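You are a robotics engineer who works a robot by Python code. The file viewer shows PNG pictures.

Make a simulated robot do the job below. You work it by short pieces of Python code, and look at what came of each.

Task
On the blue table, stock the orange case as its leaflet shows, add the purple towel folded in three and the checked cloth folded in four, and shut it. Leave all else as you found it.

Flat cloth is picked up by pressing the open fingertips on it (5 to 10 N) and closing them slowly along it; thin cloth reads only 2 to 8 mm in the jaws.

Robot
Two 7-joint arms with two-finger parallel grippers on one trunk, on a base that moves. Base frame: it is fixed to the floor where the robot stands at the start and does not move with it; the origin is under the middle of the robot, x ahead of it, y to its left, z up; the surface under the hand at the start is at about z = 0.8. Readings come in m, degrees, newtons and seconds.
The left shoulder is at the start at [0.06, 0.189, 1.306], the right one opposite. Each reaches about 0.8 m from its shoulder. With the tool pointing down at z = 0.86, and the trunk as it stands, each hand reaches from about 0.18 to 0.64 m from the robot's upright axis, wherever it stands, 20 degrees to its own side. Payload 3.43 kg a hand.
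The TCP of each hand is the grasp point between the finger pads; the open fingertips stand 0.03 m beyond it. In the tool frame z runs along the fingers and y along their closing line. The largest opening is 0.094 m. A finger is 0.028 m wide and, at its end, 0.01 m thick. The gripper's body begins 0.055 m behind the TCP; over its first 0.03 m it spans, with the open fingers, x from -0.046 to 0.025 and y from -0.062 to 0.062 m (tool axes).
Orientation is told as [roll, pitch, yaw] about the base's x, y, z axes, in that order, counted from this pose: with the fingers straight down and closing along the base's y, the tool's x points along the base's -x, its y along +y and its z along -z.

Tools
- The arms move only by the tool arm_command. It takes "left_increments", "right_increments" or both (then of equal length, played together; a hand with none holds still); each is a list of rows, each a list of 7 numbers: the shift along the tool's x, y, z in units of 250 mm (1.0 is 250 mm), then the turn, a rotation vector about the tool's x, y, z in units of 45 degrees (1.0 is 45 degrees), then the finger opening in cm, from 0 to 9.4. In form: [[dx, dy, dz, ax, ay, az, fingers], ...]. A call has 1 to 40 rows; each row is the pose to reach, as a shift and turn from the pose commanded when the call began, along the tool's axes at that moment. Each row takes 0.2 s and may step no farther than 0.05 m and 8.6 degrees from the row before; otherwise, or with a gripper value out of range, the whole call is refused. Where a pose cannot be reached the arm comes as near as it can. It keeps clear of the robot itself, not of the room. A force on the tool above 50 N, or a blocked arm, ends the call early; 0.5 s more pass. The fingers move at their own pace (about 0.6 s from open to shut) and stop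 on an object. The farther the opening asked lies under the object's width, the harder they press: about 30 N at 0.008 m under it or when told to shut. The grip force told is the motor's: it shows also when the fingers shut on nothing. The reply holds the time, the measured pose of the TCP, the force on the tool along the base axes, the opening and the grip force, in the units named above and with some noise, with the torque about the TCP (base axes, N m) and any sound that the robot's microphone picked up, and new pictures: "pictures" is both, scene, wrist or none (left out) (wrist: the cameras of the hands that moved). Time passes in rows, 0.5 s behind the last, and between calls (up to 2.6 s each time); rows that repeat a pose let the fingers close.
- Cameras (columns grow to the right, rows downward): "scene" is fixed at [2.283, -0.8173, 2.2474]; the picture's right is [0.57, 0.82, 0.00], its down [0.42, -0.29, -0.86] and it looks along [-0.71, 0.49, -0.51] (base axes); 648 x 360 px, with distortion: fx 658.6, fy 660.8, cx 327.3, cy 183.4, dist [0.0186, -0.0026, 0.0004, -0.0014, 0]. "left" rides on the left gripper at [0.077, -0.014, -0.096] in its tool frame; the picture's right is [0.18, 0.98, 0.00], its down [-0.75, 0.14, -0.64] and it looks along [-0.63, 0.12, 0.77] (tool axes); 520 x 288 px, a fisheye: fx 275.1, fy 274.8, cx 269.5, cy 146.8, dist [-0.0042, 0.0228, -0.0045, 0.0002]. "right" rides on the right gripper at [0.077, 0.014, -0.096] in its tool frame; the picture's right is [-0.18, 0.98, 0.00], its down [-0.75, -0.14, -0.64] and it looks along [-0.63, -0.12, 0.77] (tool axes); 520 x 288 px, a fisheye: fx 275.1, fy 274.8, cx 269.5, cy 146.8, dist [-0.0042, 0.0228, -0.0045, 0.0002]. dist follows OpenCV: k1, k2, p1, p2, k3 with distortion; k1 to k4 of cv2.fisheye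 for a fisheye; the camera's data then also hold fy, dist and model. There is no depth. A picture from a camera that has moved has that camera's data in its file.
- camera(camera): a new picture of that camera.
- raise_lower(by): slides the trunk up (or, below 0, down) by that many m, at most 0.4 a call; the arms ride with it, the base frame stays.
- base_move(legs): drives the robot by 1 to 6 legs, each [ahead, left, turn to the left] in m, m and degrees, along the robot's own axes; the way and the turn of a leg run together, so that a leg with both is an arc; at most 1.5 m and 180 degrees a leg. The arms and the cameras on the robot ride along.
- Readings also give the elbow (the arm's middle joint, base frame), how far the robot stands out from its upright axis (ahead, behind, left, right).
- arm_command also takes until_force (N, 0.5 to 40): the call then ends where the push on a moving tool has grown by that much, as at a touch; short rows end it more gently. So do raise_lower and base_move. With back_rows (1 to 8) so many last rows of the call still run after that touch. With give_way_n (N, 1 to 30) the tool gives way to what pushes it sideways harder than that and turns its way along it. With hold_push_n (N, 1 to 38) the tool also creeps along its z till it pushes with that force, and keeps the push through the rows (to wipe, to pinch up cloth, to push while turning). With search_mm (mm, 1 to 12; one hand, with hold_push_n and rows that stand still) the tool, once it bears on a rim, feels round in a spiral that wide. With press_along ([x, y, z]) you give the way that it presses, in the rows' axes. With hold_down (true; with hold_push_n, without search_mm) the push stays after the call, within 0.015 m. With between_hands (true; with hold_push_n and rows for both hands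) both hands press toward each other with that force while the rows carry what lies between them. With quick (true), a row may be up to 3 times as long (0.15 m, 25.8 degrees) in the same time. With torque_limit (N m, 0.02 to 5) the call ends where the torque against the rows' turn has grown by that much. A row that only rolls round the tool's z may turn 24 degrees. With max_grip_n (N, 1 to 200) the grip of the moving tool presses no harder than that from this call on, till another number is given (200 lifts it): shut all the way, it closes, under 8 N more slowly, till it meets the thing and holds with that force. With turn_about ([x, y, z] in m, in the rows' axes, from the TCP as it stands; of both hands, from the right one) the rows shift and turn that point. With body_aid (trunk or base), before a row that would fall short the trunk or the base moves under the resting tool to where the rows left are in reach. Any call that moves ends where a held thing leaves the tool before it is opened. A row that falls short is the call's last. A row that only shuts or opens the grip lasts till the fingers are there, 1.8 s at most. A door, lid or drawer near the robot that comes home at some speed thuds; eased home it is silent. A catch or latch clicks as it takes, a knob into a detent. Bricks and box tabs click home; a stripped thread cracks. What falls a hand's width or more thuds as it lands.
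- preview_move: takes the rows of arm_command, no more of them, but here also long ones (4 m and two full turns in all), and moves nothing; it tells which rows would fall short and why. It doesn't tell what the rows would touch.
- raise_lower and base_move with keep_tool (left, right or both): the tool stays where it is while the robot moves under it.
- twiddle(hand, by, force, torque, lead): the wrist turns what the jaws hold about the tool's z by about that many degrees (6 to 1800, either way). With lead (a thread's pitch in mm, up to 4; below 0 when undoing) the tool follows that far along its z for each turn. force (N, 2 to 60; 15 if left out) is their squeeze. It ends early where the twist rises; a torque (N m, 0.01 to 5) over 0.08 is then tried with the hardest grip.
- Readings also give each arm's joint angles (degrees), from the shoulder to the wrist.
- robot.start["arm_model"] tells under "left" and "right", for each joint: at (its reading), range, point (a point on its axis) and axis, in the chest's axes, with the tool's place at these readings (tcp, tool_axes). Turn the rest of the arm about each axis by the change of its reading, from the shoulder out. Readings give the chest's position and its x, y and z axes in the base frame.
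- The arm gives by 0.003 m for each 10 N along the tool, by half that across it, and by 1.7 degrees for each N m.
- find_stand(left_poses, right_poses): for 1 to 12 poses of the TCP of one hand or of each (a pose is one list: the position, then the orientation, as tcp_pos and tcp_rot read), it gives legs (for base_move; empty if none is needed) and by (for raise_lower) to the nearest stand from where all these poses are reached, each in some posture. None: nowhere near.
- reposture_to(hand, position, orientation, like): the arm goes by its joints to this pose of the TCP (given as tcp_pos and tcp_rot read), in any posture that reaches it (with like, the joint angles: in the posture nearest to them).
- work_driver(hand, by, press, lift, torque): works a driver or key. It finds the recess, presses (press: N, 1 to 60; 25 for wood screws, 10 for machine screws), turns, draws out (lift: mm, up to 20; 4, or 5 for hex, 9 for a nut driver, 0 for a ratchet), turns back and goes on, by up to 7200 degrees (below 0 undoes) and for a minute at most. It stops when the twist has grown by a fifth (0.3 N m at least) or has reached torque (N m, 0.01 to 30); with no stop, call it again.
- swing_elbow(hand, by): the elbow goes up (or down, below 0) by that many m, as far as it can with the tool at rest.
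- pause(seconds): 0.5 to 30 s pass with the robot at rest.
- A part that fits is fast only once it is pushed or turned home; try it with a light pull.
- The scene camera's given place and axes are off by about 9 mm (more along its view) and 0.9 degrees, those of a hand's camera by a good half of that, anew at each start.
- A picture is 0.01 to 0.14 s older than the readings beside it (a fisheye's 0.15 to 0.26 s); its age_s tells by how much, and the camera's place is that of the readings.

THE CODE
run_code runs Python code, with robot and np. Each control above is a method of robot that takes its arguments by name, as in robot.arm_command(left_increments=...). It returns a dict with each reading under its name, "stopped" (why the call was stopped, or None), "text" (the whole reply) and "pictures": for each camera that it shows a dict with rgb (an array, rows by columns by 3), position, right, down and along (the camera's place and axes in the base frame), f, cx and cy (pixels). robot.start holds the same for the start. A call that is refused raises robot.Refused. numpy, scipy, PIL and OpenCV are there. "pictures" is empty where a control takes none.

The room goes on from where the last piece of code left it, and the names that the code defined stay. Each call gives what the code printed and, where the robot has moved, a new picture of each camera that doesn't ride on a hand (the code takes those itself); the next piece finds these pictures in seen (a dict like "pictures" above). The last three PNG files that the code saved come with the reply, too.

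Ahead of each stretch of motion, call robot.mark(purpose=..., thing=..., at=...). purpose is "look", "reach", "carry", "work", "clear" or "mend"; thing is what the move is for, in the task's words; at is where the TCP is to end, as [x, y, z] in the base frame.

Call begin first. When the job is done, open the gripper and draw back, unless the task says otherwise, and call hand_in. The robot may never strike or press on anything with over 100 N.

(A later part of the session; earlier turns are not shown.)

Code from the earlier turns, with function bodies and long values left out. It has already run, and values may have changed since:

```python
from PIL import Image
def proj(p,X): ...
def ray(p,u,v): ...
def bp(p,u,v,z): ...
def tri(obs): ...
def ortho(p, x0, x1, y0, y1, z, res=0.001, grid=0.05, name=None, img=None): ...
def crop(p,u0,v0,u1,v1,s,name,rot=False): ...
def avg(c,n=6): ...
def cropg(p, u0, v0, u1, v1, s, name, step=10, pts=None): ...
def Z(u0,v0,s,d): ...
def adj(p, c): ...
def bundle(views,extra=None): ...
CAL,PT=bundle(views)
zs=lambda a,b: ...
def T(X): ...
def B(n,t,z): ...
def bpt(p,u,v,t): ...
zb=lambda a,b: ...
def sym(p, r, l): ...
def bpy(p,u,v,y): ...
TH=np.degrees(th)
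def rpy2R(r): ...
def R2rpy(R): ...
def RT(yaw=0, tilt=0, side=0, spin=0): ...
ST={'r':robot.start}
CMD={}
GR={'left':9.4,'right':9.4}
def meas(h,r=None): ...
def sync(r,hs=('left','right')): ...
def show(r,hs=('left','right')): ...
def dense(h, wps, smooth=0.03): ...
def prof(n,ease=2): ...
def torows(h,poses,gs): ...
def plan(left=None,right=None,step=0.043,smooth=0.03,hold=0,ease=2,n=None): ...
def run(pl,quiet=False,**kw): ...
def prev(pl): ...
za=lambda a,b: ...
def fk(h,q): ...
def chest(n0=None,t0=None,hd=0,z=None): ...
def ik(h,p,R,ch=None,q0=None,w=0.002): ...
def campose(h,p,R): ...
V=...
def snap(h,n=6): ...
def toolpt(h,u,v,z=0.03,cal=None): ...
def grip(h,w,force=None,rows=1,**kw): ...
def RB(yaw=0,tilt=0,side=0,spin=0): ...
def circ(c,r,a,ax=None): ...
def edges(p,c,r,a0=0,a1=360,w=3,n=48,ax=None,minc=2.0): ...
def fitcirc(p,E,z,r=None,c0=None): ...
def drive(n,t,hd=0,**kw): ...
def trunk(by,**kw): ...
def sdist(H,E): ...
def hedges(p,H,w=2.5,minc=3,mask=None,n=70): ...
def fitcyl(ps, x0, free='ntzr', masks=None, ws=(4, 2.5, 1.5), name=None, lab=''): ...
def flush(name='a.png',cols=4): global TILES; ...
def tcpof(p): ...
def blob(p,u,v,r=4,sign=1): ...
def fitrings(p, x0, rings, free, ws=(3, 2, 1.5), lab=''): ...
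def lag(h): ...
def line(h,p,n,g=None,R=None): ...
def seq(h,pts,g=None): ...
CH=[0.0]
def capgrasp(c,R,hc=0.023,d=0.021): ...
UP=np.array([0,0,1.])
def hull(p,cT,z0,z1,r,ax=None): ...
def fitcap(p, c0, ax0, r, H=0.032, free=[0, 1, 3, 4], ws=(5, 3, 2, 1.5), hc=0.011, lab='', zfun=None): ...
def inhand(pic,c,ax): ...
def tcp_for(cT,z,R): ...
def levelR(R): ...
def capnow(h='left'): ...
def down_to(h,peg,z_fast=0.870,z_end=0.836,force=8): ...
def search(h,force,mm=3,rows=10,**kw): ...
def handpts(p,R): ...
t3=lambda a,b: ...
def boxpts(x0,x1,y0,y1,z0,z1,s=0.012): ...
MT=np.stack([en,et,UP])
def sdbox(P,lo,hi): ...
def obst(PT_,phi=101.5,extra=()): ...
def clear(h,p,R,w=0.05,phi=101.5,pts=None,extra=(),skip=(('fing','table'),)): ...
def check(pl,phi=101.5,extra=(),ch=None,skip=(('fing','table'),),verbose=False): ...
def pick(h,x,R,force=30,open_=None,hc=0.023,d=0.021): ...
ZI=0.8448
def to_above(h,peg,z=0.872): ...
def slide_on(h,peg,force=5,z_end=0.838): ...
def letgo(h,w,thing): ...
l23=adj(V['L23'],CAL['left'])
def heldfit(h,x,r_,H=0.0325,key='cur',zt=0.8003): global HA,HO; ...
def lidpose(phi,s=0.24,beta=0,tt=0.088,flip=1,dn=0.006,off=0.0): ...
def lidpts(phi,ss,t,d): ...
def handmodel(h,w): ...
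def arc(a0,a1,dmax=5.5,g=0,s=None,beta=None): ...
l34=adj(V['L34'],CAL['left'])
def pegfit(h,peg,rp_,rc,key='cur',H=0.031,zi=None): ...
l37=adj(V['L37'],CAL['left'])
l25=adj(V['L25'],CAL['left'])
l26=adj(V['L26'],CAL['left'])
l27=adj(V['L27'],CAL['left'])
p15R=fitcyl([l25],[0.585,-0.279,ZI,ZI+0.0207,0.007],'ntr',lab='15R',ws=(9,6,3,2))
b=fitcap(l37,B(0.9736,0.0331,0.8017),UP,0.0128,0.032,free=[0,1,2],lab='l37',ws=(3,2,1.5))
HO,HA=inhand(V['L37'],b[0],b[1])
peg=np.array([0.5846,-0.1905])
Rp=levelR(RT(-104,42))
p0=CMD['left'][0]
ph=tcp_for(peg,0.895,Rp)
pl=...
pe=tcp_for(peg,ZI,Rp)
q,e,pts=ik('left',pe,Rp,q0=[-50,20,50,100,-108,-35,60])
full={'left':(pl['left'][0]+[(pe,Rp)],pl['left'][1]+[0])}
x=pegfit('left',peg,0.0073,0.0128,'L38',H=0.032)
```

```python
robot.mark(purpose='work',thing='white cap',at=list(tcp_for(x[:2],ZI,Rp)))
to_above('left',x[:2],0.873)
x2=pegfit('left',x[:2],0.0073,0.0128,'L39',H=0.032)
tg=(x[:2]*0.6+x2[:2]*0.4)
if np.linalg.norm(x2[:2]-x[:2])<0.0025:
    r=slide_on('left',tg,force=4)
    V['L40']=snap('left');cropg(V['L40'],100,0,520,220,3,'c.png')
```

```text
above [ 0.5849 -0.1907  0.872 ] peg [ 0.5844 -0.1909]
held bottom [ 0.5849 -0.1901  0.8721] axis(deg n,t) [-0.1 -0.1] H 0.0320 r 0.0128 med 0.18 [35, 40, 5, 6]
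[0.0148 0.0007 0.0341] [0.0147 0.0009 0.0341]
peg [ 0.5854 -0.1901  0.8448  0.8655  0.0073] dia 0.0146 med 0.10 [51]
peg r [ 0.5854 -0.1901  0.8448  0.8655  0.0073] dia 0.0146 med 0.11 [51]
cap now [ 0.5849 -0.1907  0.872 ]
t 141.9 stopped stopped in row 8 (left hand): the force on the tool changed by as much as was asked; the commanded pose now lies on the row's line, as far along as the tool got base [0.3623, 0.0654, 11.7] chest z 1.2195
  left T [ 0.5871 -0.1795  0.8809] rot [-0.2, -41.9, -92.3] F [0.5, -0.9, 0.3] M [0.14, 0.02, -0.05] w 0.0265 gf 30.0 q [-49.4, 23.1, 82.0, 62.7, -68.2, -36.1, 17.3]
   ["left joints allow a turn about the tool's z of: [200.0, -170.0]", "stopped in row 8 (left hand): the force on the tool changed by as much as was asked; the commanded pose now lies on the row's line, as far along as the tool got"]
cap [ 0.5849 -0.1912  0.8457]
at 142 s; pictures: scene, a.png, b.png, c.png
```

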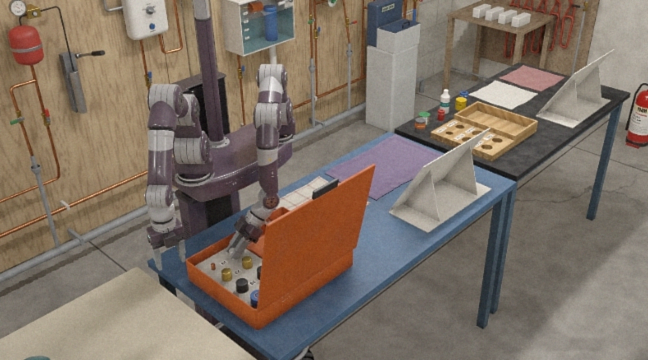

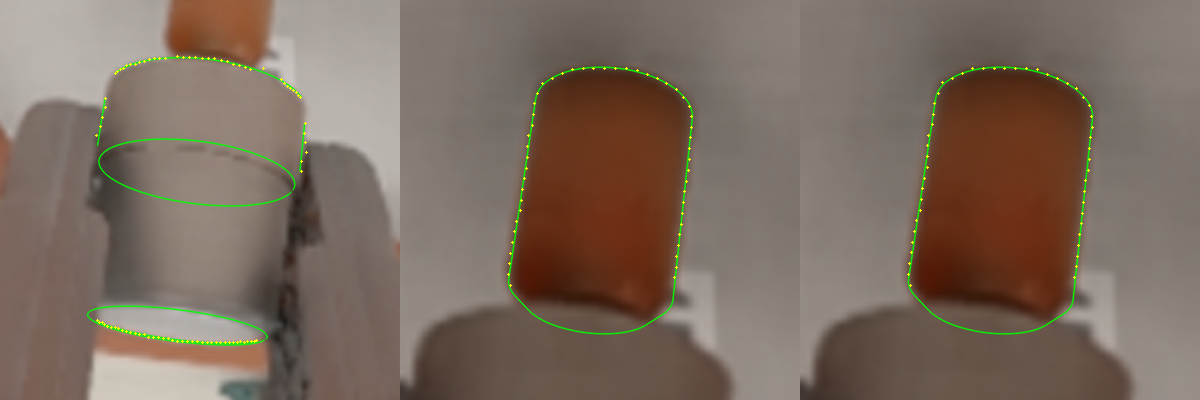

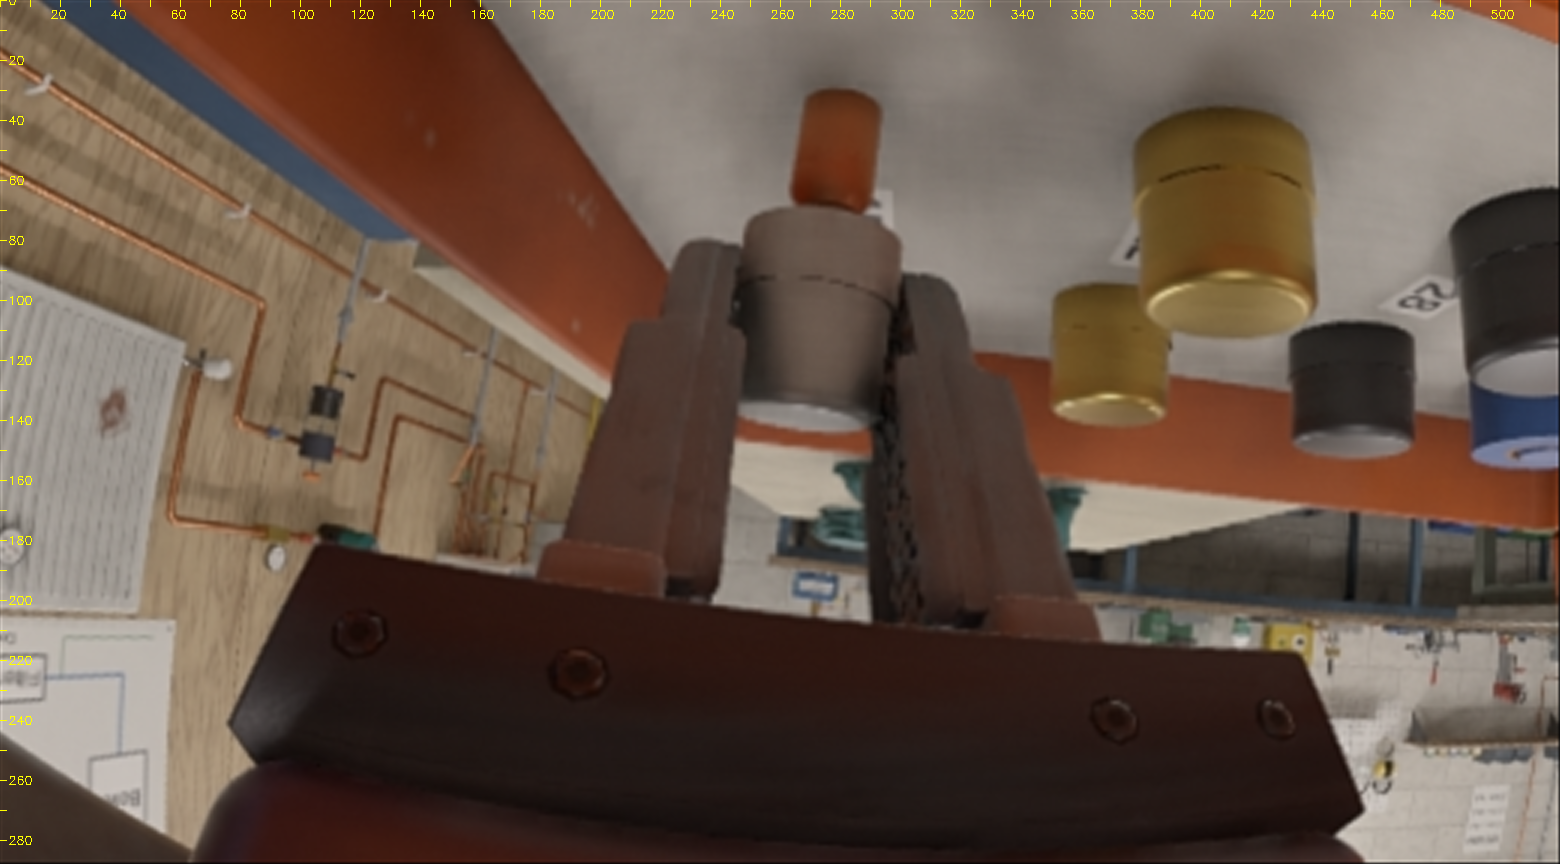

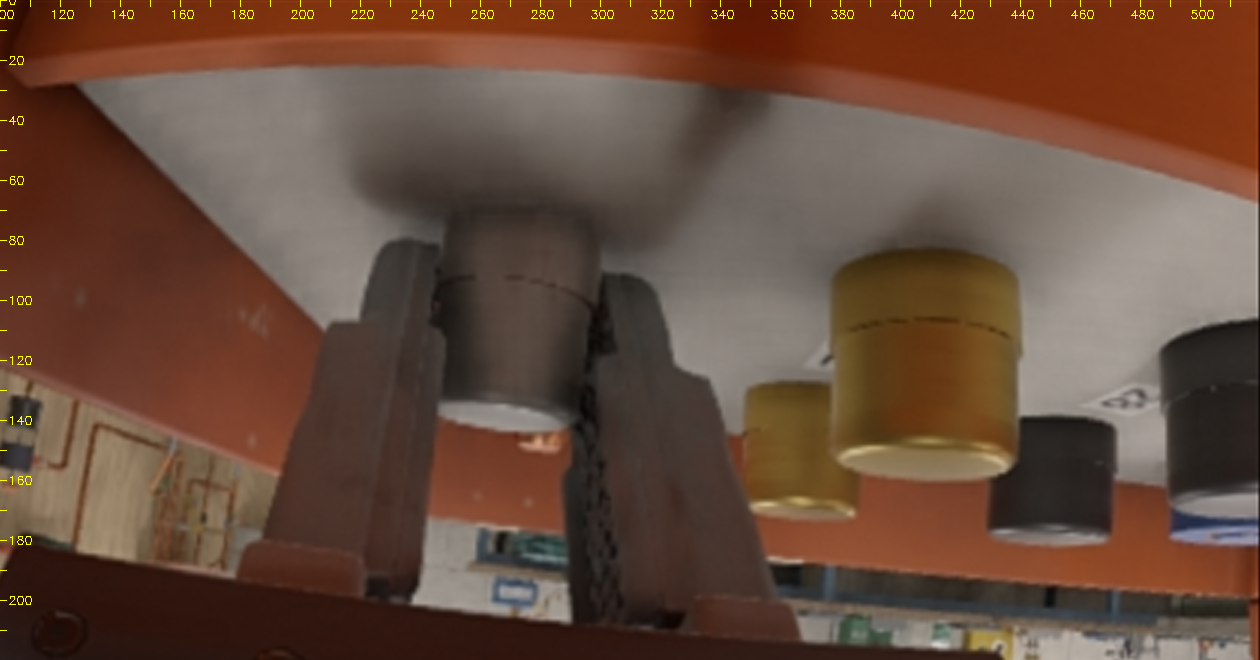

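```python
CH[0]='cap'
w1=fitcyl([l23],[0.738,0.146,0.8,0.832,0.0128],'nt',lab='w1',ws=(9,6,3,2));TILES=[]
w1=np.array([0.738,0.145,0.8])
for yaw,tilt in [(-45,12),(-55,14),(-65,14),(-75,14)]:
    R=RT(yaw,tilt);p=capgrasp(w1,R);q,e,pts=ik('left',p,R,q0=[-5,30,40,85,30,20,-80]);print(yaw,tilt,q.round(0),clear('left',p,R,0.042,pts=pts))
Rk=RT(-65,14);pg=capgrasp(w1,Rk);pre=pg-0.06*Rk[:,2]
p0=CMD['left'][0];GRs=GR['left'];GR['left']=3.9
pl=plan(left=[(p0+B(0,0.01,0.06),None),(B(0.635,-0.12,0.975),RT(-55,34)),(B(0.68,-0.02,0.98),RT(-42,8)),(pre+B(-0.01,-0.01,0.05),RT(-55,10),4.2),(pre,Rk,4.2)],smooth=0.03,hold=1);GR['left']=GRs
check(pl,verbose=True);r=prev(pl)
R15=RT(-72,14);p15=B(0.585,-0.278,ZI+0.023)-0.021*R15[:,2]
full={'left':(pl['left'][0]+[(pg,Rk),(pg+0.13*UP,Rk),(p15+0.09*UP,R15),(p15,R15)],pl['left'][1]+[4]*4)};prev(full);
```

```text
w1 [0.7347 0.15   0.8    0.832  0.0128] dia 0.0256 med 0.30 [70]
-45 12 [ -0.  12.  94.  59.  55.  11. -98.] [(0.011, 'fing-case'), (0.017, 'body-case'), (0.065, 'wrist-case')]
-55 14 [   2.   13.   94.   58.   59.   14. -115.] [(0.015, 'fing-case'), (0.02, 'body-case'), (0.07, 'wrist-case')]
-65 14 [   3.   16.   91.   58.   54.   16. -120.] [(0.02, 'fing-case'), (0.025, 'body-case'), (0.072, 'wrist-case')]
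-75 14 [   4.   19.   86.   60.   50.   18. -127.] [(0.025, 'fing-case'), (0.027, 'body-case'), (0.074, 'wrist-case')]
   left 0 [ 0.5871 -0.1772  0.8947] 0.0 [-49.  20.  82.  66. -69. -36.  18.] [(0.018, 'fing-case'), (0.038, 'body-case'), (0.059, 'cam-case')]
   left 1 [ 0.5872 -0.1726  0.9215] 0.0 [-48.  14.  80.  72. -72. -36.  20.] [(0.025, 'fing-case'), (0.062, 'body-case'), (0.07, 'cam-case')]
   left 2 [ 0.591  -0.1655  0.9434] 0.0 [-48.   7.  80.  77. -70. -34.  22.] [(0.04, 'fing-case'), (0.083, 'cam-case'), (0.084, 'body-case')]
   left 3 [ 0.5979 -0.1583  0.9486] 0.0 [-49.   3.  83.  79. -63. -31.  22.] [(0.05, 'fing-case'), (0.084, 'cam-case'), (0.09, 'body-case')]
   left 4 [ 0.6051 -0.1509  0.9537] 0.0 [-49.  -2.  85.  81. -55. -28.  23.] [(0.059, 'fing-case'), (0.087, 'cam-case'), (0.096, 'body-case')]
   left 5 [ 0.6121 -0.1437  0.9587] 0.0 [-51.  -7.  87.  82. -47. -24.  22.] [(0.069, 'fing-case'), (0.092, 'cam-case'), (0.103, 'body-case')]
   left 6 [ 0.619  -0.1365  0.9637] 0.0 [-52. -12.  90.  82. -39. -20.  22.] [(0.073, 'fing-case'), (0.097, 'cam-case'), (0.109, 'body-case')]
   left 7 [ 0.626  -0.1293  0.9686] 0.0 [-53. -17.  94.  81. -28. -15.  19.] [(0.078, 'fing-case'), (0.104, 'cam-case'), (0.115, 'body-case')]
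   left 8 [ 0.6333 -0.1209  0.9734] 0.0 [-54. -17.  91.  83.  -9. -12.   7.] [(0.083, 'fing-case'), (0.111, 'cam-case'), (0.122, 'body-case')]
   left 9 [ 0.6433 -0.1015  0.9759] 0.0 [-52. -17.  88.  85.  -9.  -6.   8.] [(0.086, 'fing-case'), (0.124, 'cam-case'), (0.132, 'body-case')]
   left 10 [ 0.6545 -0.0766  0.9772] 0.0 [-47. -17.  87.  85.  27.   3. -29.] [(0.094, 'fing-case'), (0.141, 'cam-case'), (0.143, 'body-case')]
   left 11 [ 0.6658 -0.0517  0.9784] 0.0 [-43.  -8.  74.  91.  13.   7. -15.] [(0.105, 'fing-case'), (0.155, 'body-case'), (0.157, 'cam-case')]
   left 12 [ 0.6768 -0.0257  0.9791] 0.0 [-39.  -6.  71.  90.   5.  14.  -9.] [(0.113, 'fing-case'), (0.153, 'body-case'), (0.171, 'cam-case')]
   left 13 [0.6868 0.0096 0.9751] 0.0 [-32.  -7.  72.  90.   7.  16. -19.] [(0.082, 'fing-case'), (0.142, 'body-case'), (0.165, 'cam-case')]
   left 14 [0.6961 0.0501 0.9685] 0.0 [-23. -11.  78.  89.  14.  16. -37.] [(0.055, 'fing-case'), (0.133, 'body-case'), (0.158, 'cam-case')]
   left 15 [0.7054 0.0906 0.9618] 0.0 [-14. -14.  84.  86.  19.  18. -54.] [(0.045, 'fing-case'), (0.126, 'body-case'), (0.147, 'fing-lid')]
   left 16 [0.7149 0.1316 0.9547] 0.0 [ -4. -15.  88.  81.  22.  20. -70.] [(0.04, 'fing-case'), (0.122, 'body-case'), (0.141, 'fing-lid')]
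   left 17 [0.723  0.1555 0.9348] 0.0 [  2. -13.  94.  73.  27.  22. -86.] [(0.034, 'fing-case'), (0.109, 'body-case'), (0.136, 'fing-lid')]
   left 18 [0.7275 0.1605 0.9128] 0.0 [   5.   -6.   94.   69.   35.   22. -100.] [(0.033, 'fing-case'), (0.09, 'body-case'), (0.129, 'fing-lid')]
   left 19 [0.7297 0.1628 0.9016] 0.0 [   6.   -2.   94.   66.   39.   22. -107.] [(0.034, 'fing-case'), (0.082, 'body-case'), (0.126, 'fing-lid')]
   left 20 [0.7297 0.1628 0.9016] 0.0 [   6.   -2.   94.   66.   39.   22. -107.] [(0.034, 'fing-case'), (0.082, 'body-case'), (0.126, 'fing-lid')]
left clearance [(0.018, 'fing-case', 0), (0.025, 'fing-case', 1), (0.033, 'fing-case', 18), (0.034, 'fing-case', 17)]
21 rows: every row is in reach
25 rows: left hand would fall short: row 24, 25 (row 24: joint 5 at its end (1 is at the shoulder); short by 0.066 m and 1.0 degrees; the last pose is in reach with the trunk moved by -0.2 m; with body_aid the robot looks for a place from which the rows are in reach)
at 142 s; pictures: scene
```

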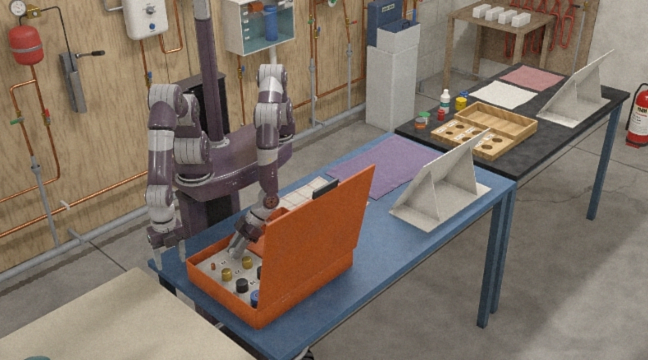

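```python
def azim(h,pT):
    c,C=chest();s=T(c+C@np.array([0.059,0.189 if h=='left' else -0.189,0]));return np.degrees(np.arctan2(pT[1]-s[1],pT[0]-s[0]))
def inplane(h,pT,tilt,g=None): return (B(*pT),RT(azim(h,pT),tilt),g)
GRs=GR['left'];GR['left']=3.9
wp=[(p0+B(0,0.01,0.06),None),inplane('left',(0.66,-0.14,0.98),44),inplane('left',(0.69,-0.10,0.99),28),inplane('left',(0.71,-0.05,0.99),14),inplane('left',(0.72,0.0,0.985),5),(pre+B(-0.003,-0.01,0.05),RT(-52,10),4.2),(pre,Rk,4.2)]
pl=plan(left=wp,smooth=0.02,hold=1);GR['left']=GRs
check(pl);r=prev(pl)
full={'left':(pl['left'][0]+[(pg,Rk),(pg+0.13*UP,Rk),(p15+0.09*UP,R15),(p15,R15)],pl['left'][1]+[4]*4)};prev(full);
# alternative: keep the present lean
Ra=RT(-92,40);pa=capgrasp(w1,Ra,0.022,0.019);Rb=RT(-106,40);pb=B(0.585,-0.278,ZI+0.022)-0.019*Rb[:,2]
alt=plan(left=[(p0+B(0,0.02,0.07),None),(B(0.72,0.17,0.96),Ra),(pa,Ra),(B(0.72,0.17,0.96),Ra),(pb+0.08*UP,Rb),(pb,Rb)]);check(alt,extra=[('w15L',[0.57,-0.205,0.845],[0.60,-0.177,0.877])]);prev(alt);
```

```text
left clearance [(0.018, 'fing-case', 0), (0.026, 'fing-case', 1), (0.032, 'fing-case', 19), (0.033, 'fing-case', 20)]
23 rows: every row is in reach
27 rows: left hand would fall short: row 26, 27 (row 26: the arm would meet the robot's body; short by 0.053 m and 1.0 degrees; the last pose is in reach with the trunk moved by -0.2 m; with body_aid the robot looks for a place from which the rows are in reach)
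left clearance [(-0.007, 'fing-w15L', 0), (0.007, 'fing-case', 30), (0.015, 'fing-w15L', 1), (0.021, 'fing-case', 29)]
31 rows: every row is in reach
at 142 s; pictures: scene
```

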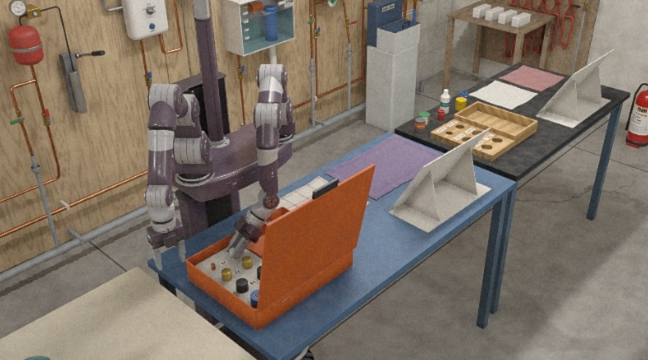

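```python
ex=[('w15L',[0.57,-0.205,0.845],[0.60,-0.177,0.877]),('b22L',[0.64,-0.208,0.845],[0.674,-0.174,0.877]),('b22R',[0.64,-0.296,0.845],[0.674,-0.262,0.877])]
res={}
for k,P in handmodel('left',0.04).items():
    for o,d in obst((P@Rb.T+pb)@MT.T,101.5,ex).items(): res[k+'-'+o]=round(d.min(),3)
print(sorted(res.items(),key=lambda a:a[1])[:7])
letgo('left',3.9,'white cap')
w1=np.array([0.737,0.147,0.8]);pa=capgrasp(w1,Ra,0.022,0.019);prea=pa+B(0,0.045,0.04)
robot.mark(purpose='reach',thing='white cap',at=list(pa))
p0=CMD['left'][0]
pl=plan(left=[(p0+B(0,0.02,0.07),None),(B(0.70,0.09,0.975),RT(-96,40)),(prea+B(0,0.0,0.05),Ra,4.4),(prea,Ra,4.4)],smooth=0.03,hold=1)
check(pl);r=prev(pl);assert 'every row' in r['text']
run(pl)
V['L41']=snap('left');l41=adj(V['L41'],CAL['left']);cropg(V['L41'],0,0,520,288,3,'b.png')
a=fitcap(l41,B(*w1),UP,0.0128,0.032,free=[0,1],lab='w1',ws=(10,6,3,2));a=fitcap(l41,a[0],UP,0.0128,0.032,free=[0,1,2],lab='w1',ws=(3,2,1.5));flush()
```

```text
[('fing-case', np.float64(0.007)), ('fing-b22R', np.float64(0.012)), ('body-w15L', np.float64(0.029)), ('fing-w15L', np.float64(0.031)), ('cam-case', np.float64(0.031)), ('body-case', np.float64(0.032)), ('body-b22L', np.float64(0.033))]
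left clearance [(0.018, 'fing-case', 0), (0.025, 'fing-case', 1), (0.044, 'fing-case', 2), (0.047, 'fing-case', 10)]
16 rows: every row is in reach
t 145.9 stopped None base [0.3623, 0.0654, 11.7] chest z 1.2177
  left T [0.7374 0.2057 0.876 ] rot [0.1, -40.3, -80.6] F [0.4, -0.7, 0.5] M [0.11, 0.03, -0.05] w 0.0445 gf 0.1 q [26.5, 37.7, 61.0, 66.4, -131.2, -48.9, 17.3]
   ["left joints allow a turn about the tool's z of: [200.0, -160.0]"]
w1 bottom [0.7349 0.1494 0.8   ] axis(deg n,t) [0. 0.] H 0.0320 r 0.0128 med 0.17 [40, 3, 6, 6]
w1 bottom [0.7352 0.1443 0.7967] axis(deg n,t) [0. 0.] H 0.0320 r 0.0128 med 0.10 [39, 40, 5, 6]
at 146 s; pictures: scene, b.png, a.png
```

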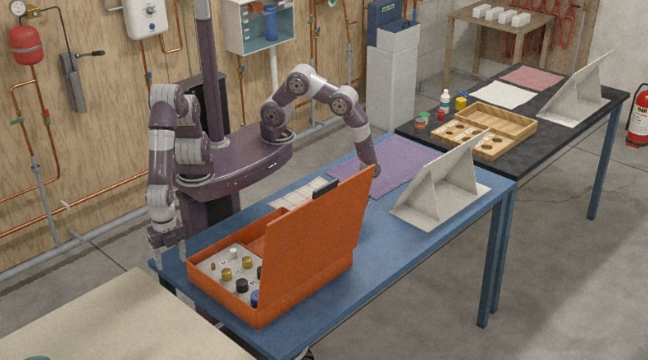

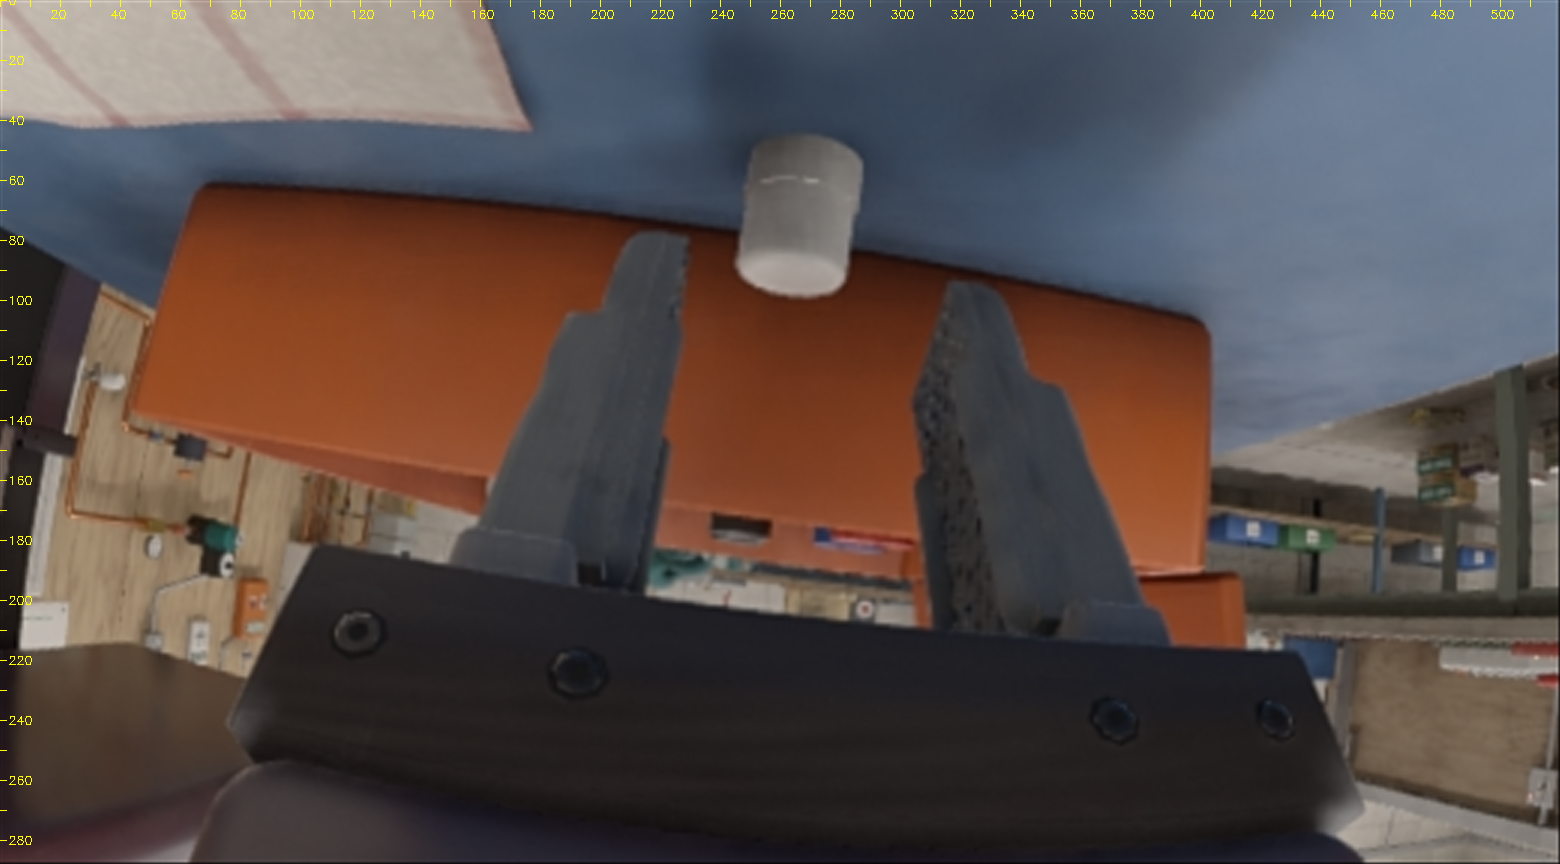

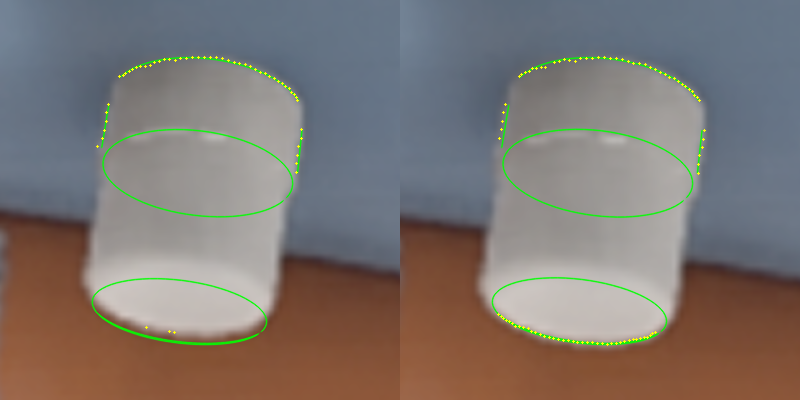

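```python
w1=np.array([0.735,0.147,0.7992])
r=pick('left',w1,Ra,hc=0.022,d=0.019)
assert 0.022<r['left_grip_width']<0.03
V['L42']=snap('left');l42=adj(V['L42'],CAL['left'])
a=fitcap(l42,B(*w1),UP,0.0128,0.032,free=[0,1,2],lab='w1',ws=(8,5,3,2,1.5));flush('c.png')
HO,HA=inhand(V['L42'],a[0],a[1]);print(HO,HA)
peg=np.array([0.5852,-0.278]);Rp=levelR(RT(-104,40));pe=tcp_for(peg,ZI,Rp)
robot.mark(purpose='carry',thing='white cap',at=list(pe))
p0=CMD['left'][0];ph=tcp_for(peg,0.895,Rp)
pl=plan(left=[(p0+B(0,0.015,0.125),None),(B(0.67,-0.05,0.975),RT(-99,40)),(ph+B(0.003,0.015,0.03),Rp),(ph,Rp)],smooth=0.03,hold=1)
check(pl,extra=ex);r=prev(pl);assert 'every row' in r['text']
run(pl)
x=pegfit('left',peg,0.0073,0.0128,'L43',H=0.032)
```

```text
left clearance [(0.031, 'fing-case', 3), (0.037, 'fing-case', 2), (0.052, 'fing-case', 1), (0.058, 'wrist-leaflet', 0)]
t 148.4 stopped None base [0.3623, 0.0654, 11.7] chest z 1.2177
  left T [0.7352 0.1592 0.8362] rot [-0.1, -40.1, -80.4] F [0.4, -0.7, 0.2] M [0.09, 0.03, -0.03] w 0.0265 gf 29.9 q [19.5, 43.2, 63.9, 62.6, -121.6, -44.7, 13.5]
   ["left joints allow a turn about the tool's z of: [200.0, -170.0]"]
w1 bottom [0.7355 0.1444 0.8003] axis(deg n,t) [0. 0.] H 0.0320 r 0.0128 med 0.11 [40, 40, 5, 4]
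[0.0114 0.0008 0.0373] [-0.6442  0.0006 -0.7648]
left clearance [(0.033, 'fing-case', 0), (0.036, 'fing-case', 1), (0.038, 'fing-case', 16), (0.038, 'fing-case', 17)]
18 rows: every row is in reach
t 152.2 stopped None base [0.3623, 0.0654, 11.7] chest z 1.2172
  left T [ 0.5884 -0.2626  0.9306] rot [-0.2, -40.3, -92.1] F [0.5, -0.8, 0.0] M [0.09, 0.03, -0.06] w 0.0265 gf 30.1 q [-58.3, 26.5, 64.4, 65.8, -76.2, -28.5, 36.5]
   ["left joints allow a turn about the tool's z of: [220.0, -70.0]"]
held bottom [ 0.5855 -0.2769  0.8949] axis(deg n,t) [0.1 0.1] H 0.0320 r 0.0128 med 0.16 [40, 33, 6, 4]
[0.0115 0.0007 0.0372] [0.0114 0.0008 0.0373]
peg [ 0.5849 -0.2782  0.8448  0.8655  0.0073] dia 0.0146 med 0.20 [69]
peg r [ 0.5849 -0.2781  0.8448  0.8655  0.0072] dia 0.0144 med 0.17 [63]
cap now [ 0.5854 -0.2777  0.8948]
at 152 s; pictures: scene, c.png, a.png, b.png
```

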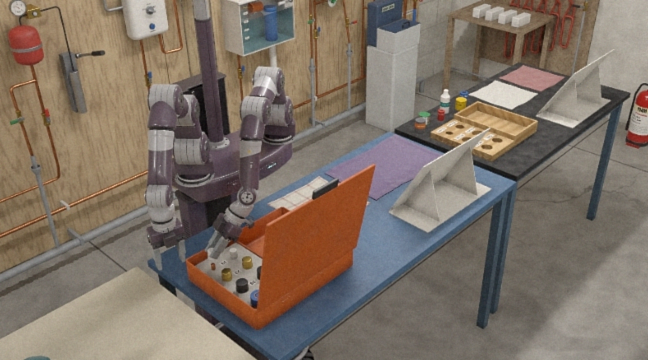

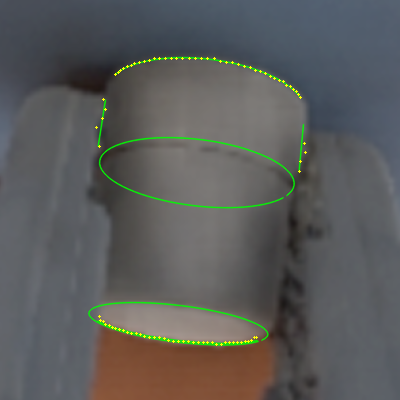

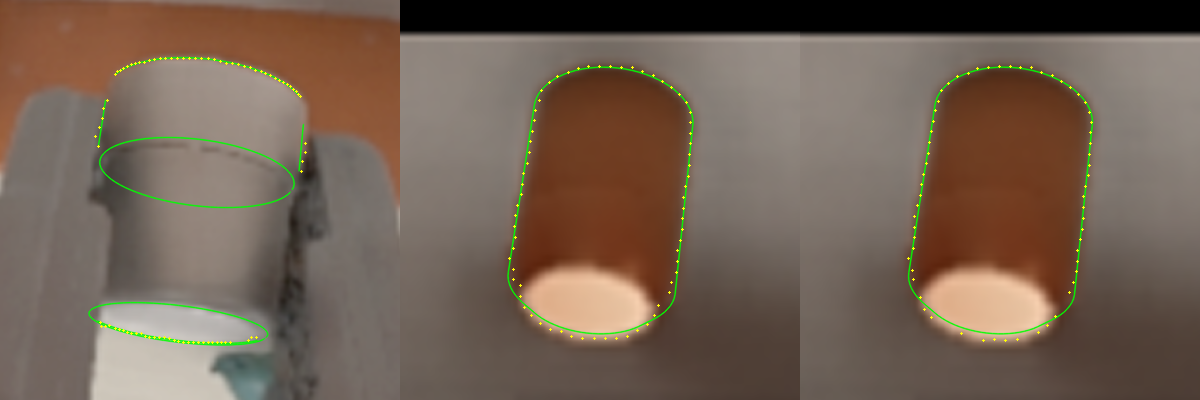

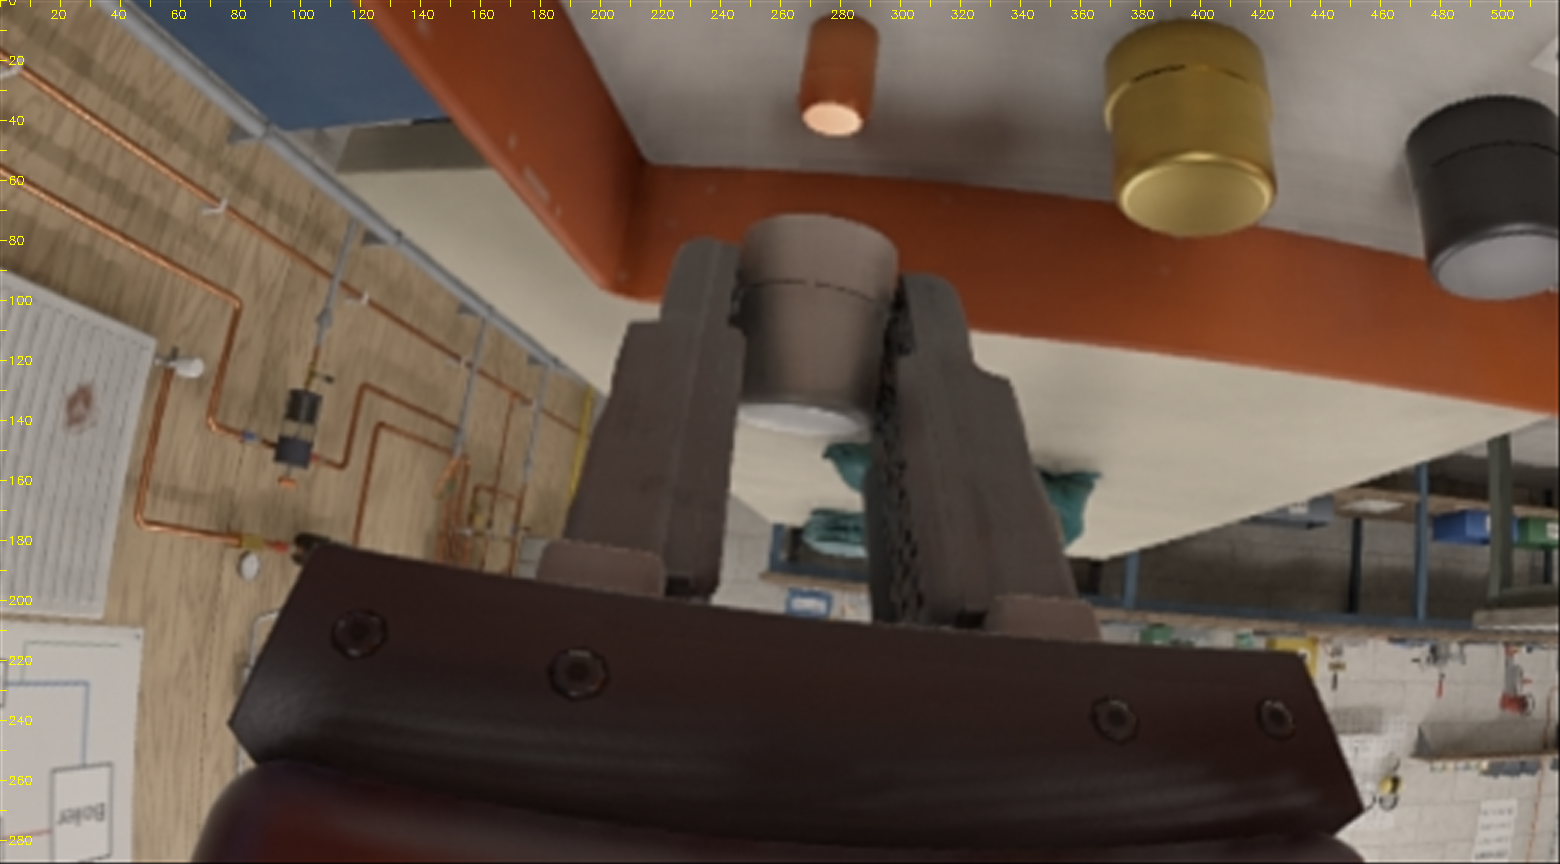

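```python
robot.mark(purpose='work',thing='white cap',at=list(tcp_for(x[:2],ZI,Rp)))
to_above('left',x[:2],0.873)
x2=pegfit('left',x[:2],0.0073,0.0128,'L44',H=0.032)
tg=(x[:2]*0.6+x2[:2]*0.4)+[0,-0.0004]
if np.linalg.norm(x2[:2]-x[:2])<0.0025:
    r=slide_on('left',tg,force=4)
    V['L45']=snap('left');cropg(V['L45'],100,0,520,220,3,'b.png')
```

```text
above [ 0.5847 -0.2773  0.8727] peg [ 0.5849 -0.2781]
held bottom [ 0.5849 -0.2769  0.8727] axis(deg n,t) [0.  0.1] H 0.0320 r 0.0128 med 0.15 [40, 33, 5, 4]
[0.0115 0.0009 0.0372] [0.0114 0.0008 0.0373]
peg [ 0.5832 -0.2789  0.8448  0.8655  0.0073] dia 0.0146 med 0.11 [50]
peg r [ 0.5832 -0.2791  0.8448  0.8655  0.0074] dia 0.0148 med 0.10 [50]
cap now [ 0.5847 -0.2773  0.8727]
t 155.1 stopped stopped in row 8 (left hand): the force on the tool changed by as much as was asked; the commanded pose now lies on the row's line, as far along as the tool got base [0.3623, 0.0653, 11.7] chest z 1.2172
  left T [ 0.587  -0.2639  0.8876] rot [-0.1, -40.3, -92.1] F [-0.1, -0.4, 0.1] M [0.14, 0.02, -0.05] w 0.0265 gf 30.2 q [-58.6, 33.5, 68.5, 56.2, -73.1, -28.8, 33.2]
   ["left joints allow a turn about the tool's z of: [230.0, -160.0]", "stopped in row 8 (left hand): the force on the tool changed by as much as was asked; the commanded pose now lies on the row's line, as far along as the tool got"]
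cap [ 0.5841 -0.279   0.8518]
at 155 s; pictures: scene, a.png, b.png
```

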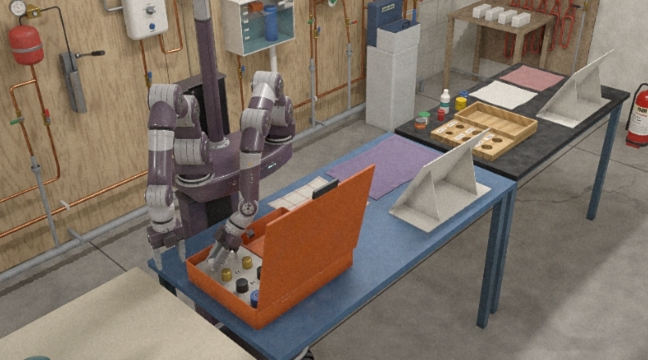

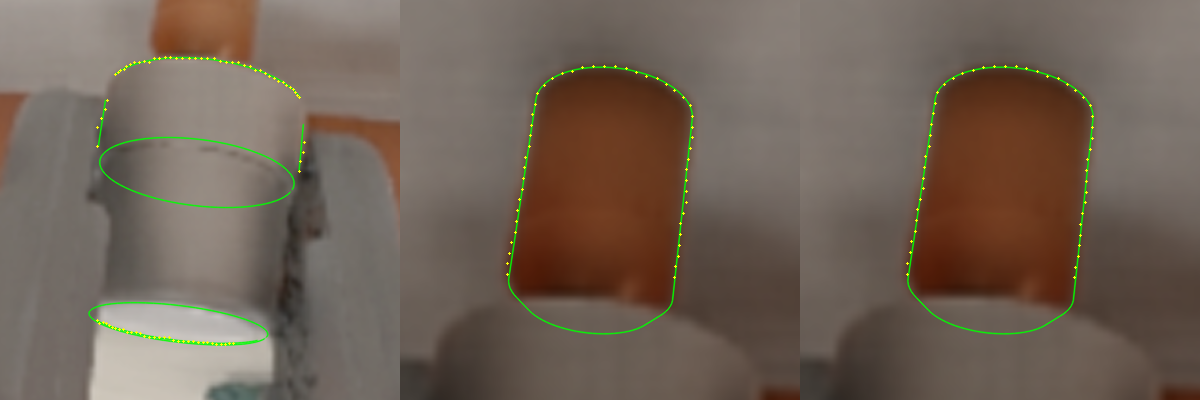

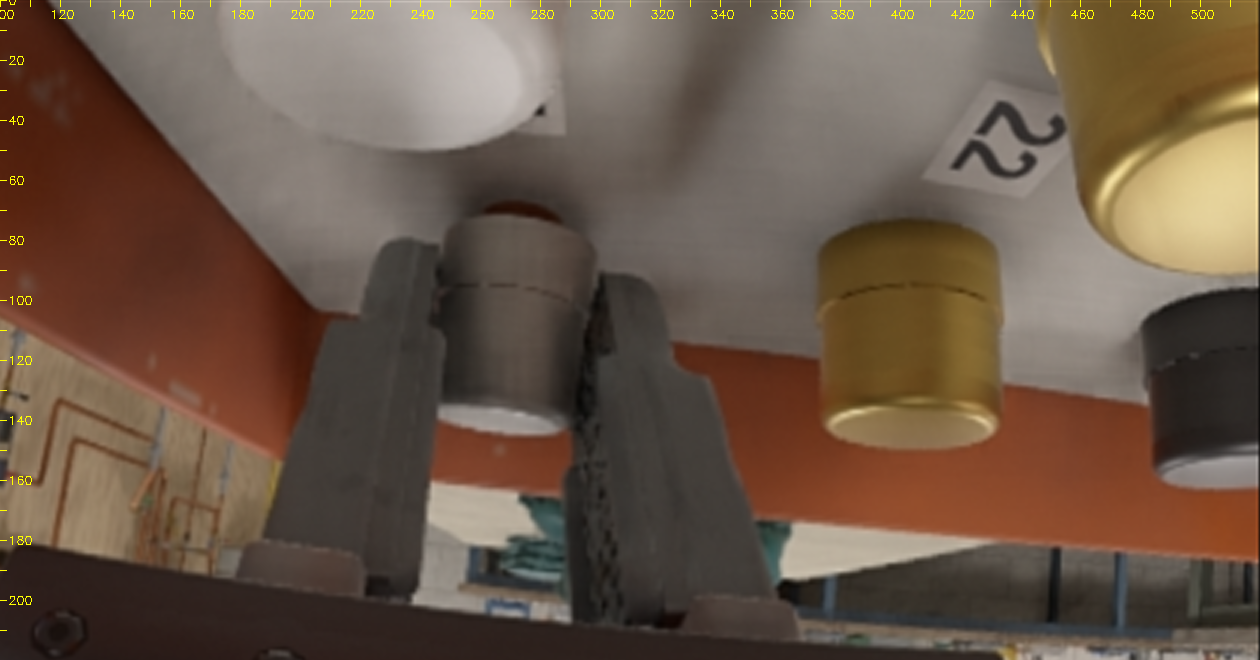

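```python
p0=CMD['left'][0]
r=run(seq('left',[p0-UP*d for d in [0.0025,0.005,0.0066]]),until_force=5);print(capnow())
letgo('left',3.8,'white cap')
V['L46']=snap('left');l46=adj(V['L46'],CAL['left']);cropg(V['L46'],100,0,520,220,3,'b.png')
a=fitcap(l46,B(0.584,-0.279,ZI),UP,0.0128,0.032,free=[0,1,2],lab='w1',ws=(8,5,3,2,1.5));TILES=[]
S46=snap('scene',10);s46=adj(S46,CAL['scene'])
ortho(s46,0.15,0.8,0.15,1.15,0.8,0.0008,0.05,'a.png');
```

```text
t 156.1 stopped None base [0.3623, 0.0654, 11.7] chest z 1.2173
  left T [ 0.5872 -0.2635  0.8821] rot [-0.1, -40.5, -92.2] F [0.2, -0.5, 3.4] M [0.06, 0.03, -0.06] w 0.0265 gf 29.5 q [-58.5, 34.7, 68.6, 55.2, -72.5, -29.1, 32.5]
   ["left joints allow a turn about the tool's z of: [230.0, -160.0]"]
[ 0.5842 -0.2788  0.8463]
w1 bottom [ 0.5844 -0.278   0.846 ] axis(deg n,t) [0. 0.] H 0.0320 r 0.0128 med 0.18 [21, 40, 6, 6]
at 157 s; pictures: scene, b.png, a.png
```

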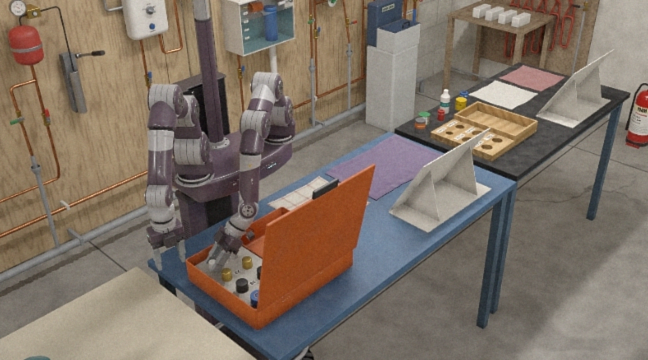

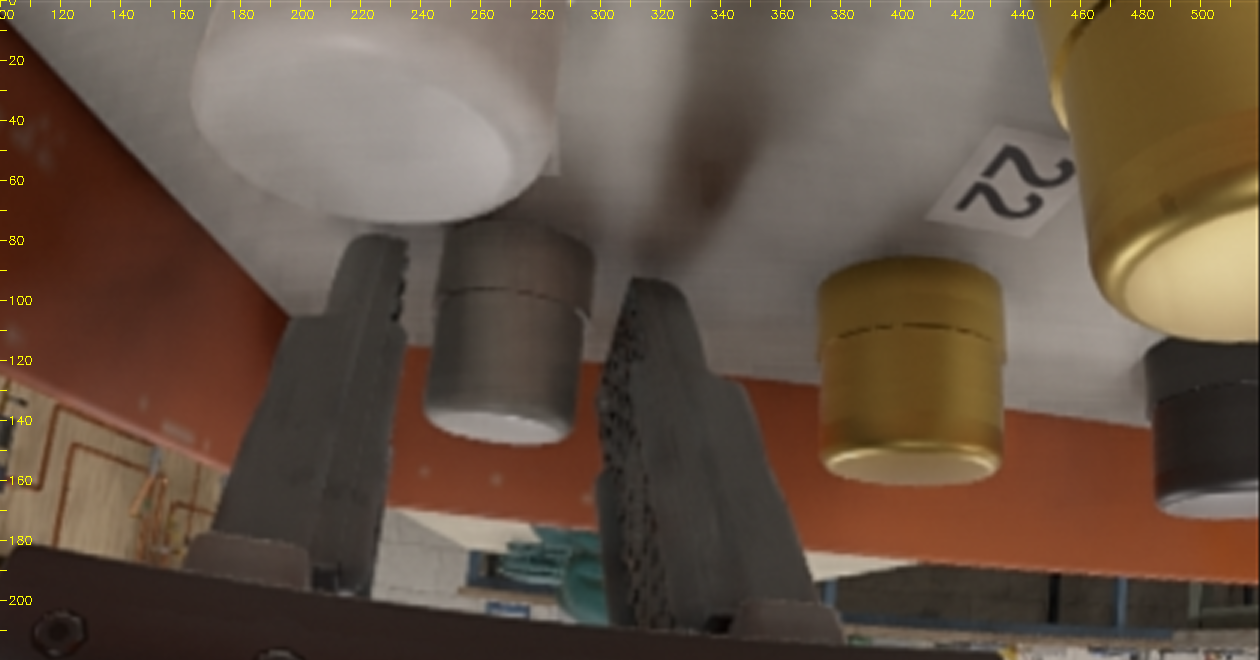

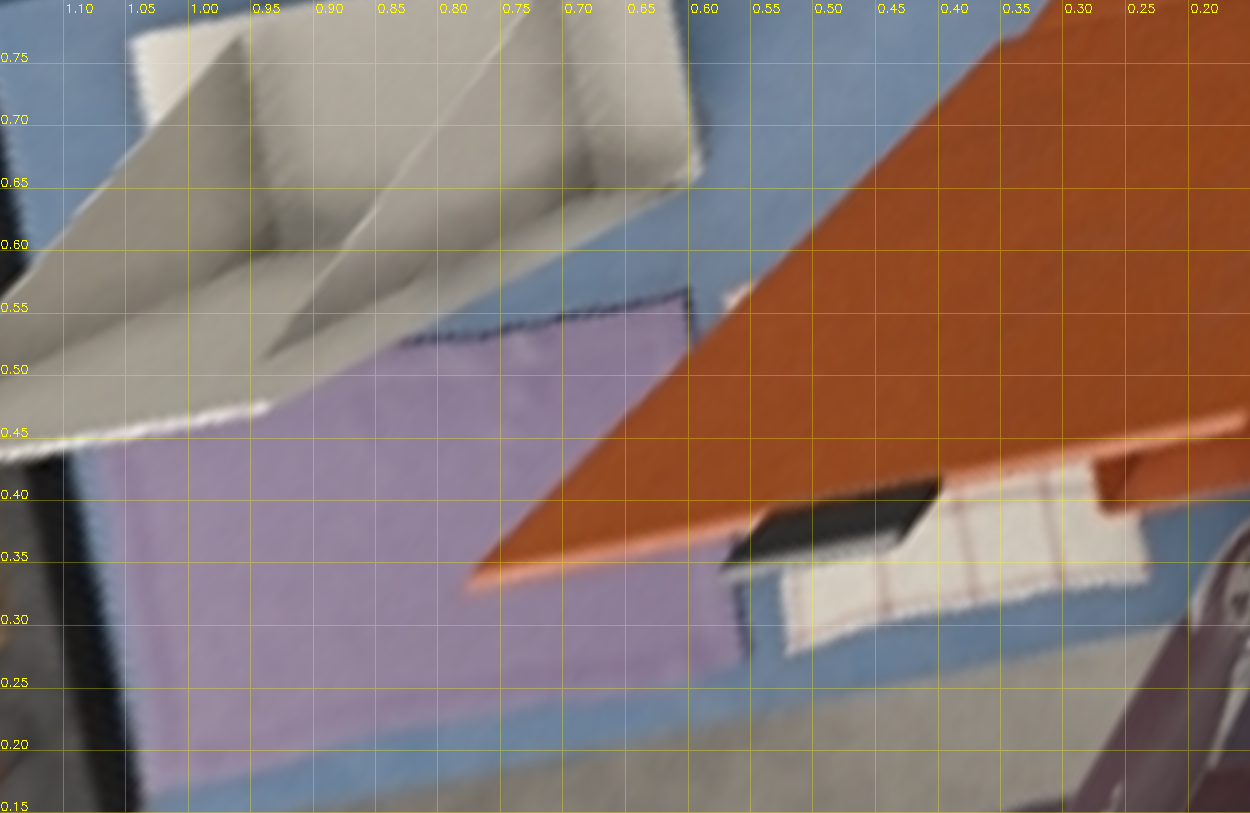

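```python
im=cropg(S46,150,290,400,360,6,None);Image.fromarray((255*(im/255.)**0.6).astype(np.uint8)).save('a.png')
for z in [0.0,0.08,0.16]: print(z,T(bp(s46,305,352,z)))
print('leg BL foot',T(bp(s46,483,327,0.0)))
for hd in [0]:
  for tt in [0.75,0.85,0.95,1.05,1.2]:
    r=robot.find_stand(left_poses=[list(B(0.74,tt+0.19,0.83))+[0,0,TH]],right_poses=[list(B(0.74,tt-0.19,0.83))+[0,0,TH]])
    x,y,h=ST['r']['robot x, y, heading']
    if r['legs'] is None: print(tt,None);continue
    for a,l,tn in r['legs']:
        x+=a*np.cos(np.radians(h))-l*np.sin(np.radians(h));y+=a*np.sin(np.radians(h))+l*np.cos(np.radians(h));h+=tn
    print(tt,r['legs'],r['by'],T([x,y,0]),h-TH)
```

```text
0.0 [0.4898 0.2356 0.    ]
0.08 [0.5461 0.1823 0.08  ]
0.16 [0.6024 0.129  0.16  ]
leg BL foot [0.9946 0.9362 0.    ]
0.75 [[0.0, 0.45, 0.0]] -0.2 [0.3676 0.4408 0.    ] 0.0560983492317213
0.85 [[0.0, 0.525, 0.0]] -0.2 [0.3675 0.5158 0.    ] 0.0560983492317213
0.95 [[0.0, 0.6, 0.0]] -0.2 [0.3674 0.5908 0.    ] 0.0560983492317213
1.05 [[0.0, 0.675, 0.0], [0.0, 0.0, 15.0]] -0.2 [0.3674 0.6658 0.    ] 15.056098349231721
1.2 None
at 157 s; pictures: scene, a.png
```

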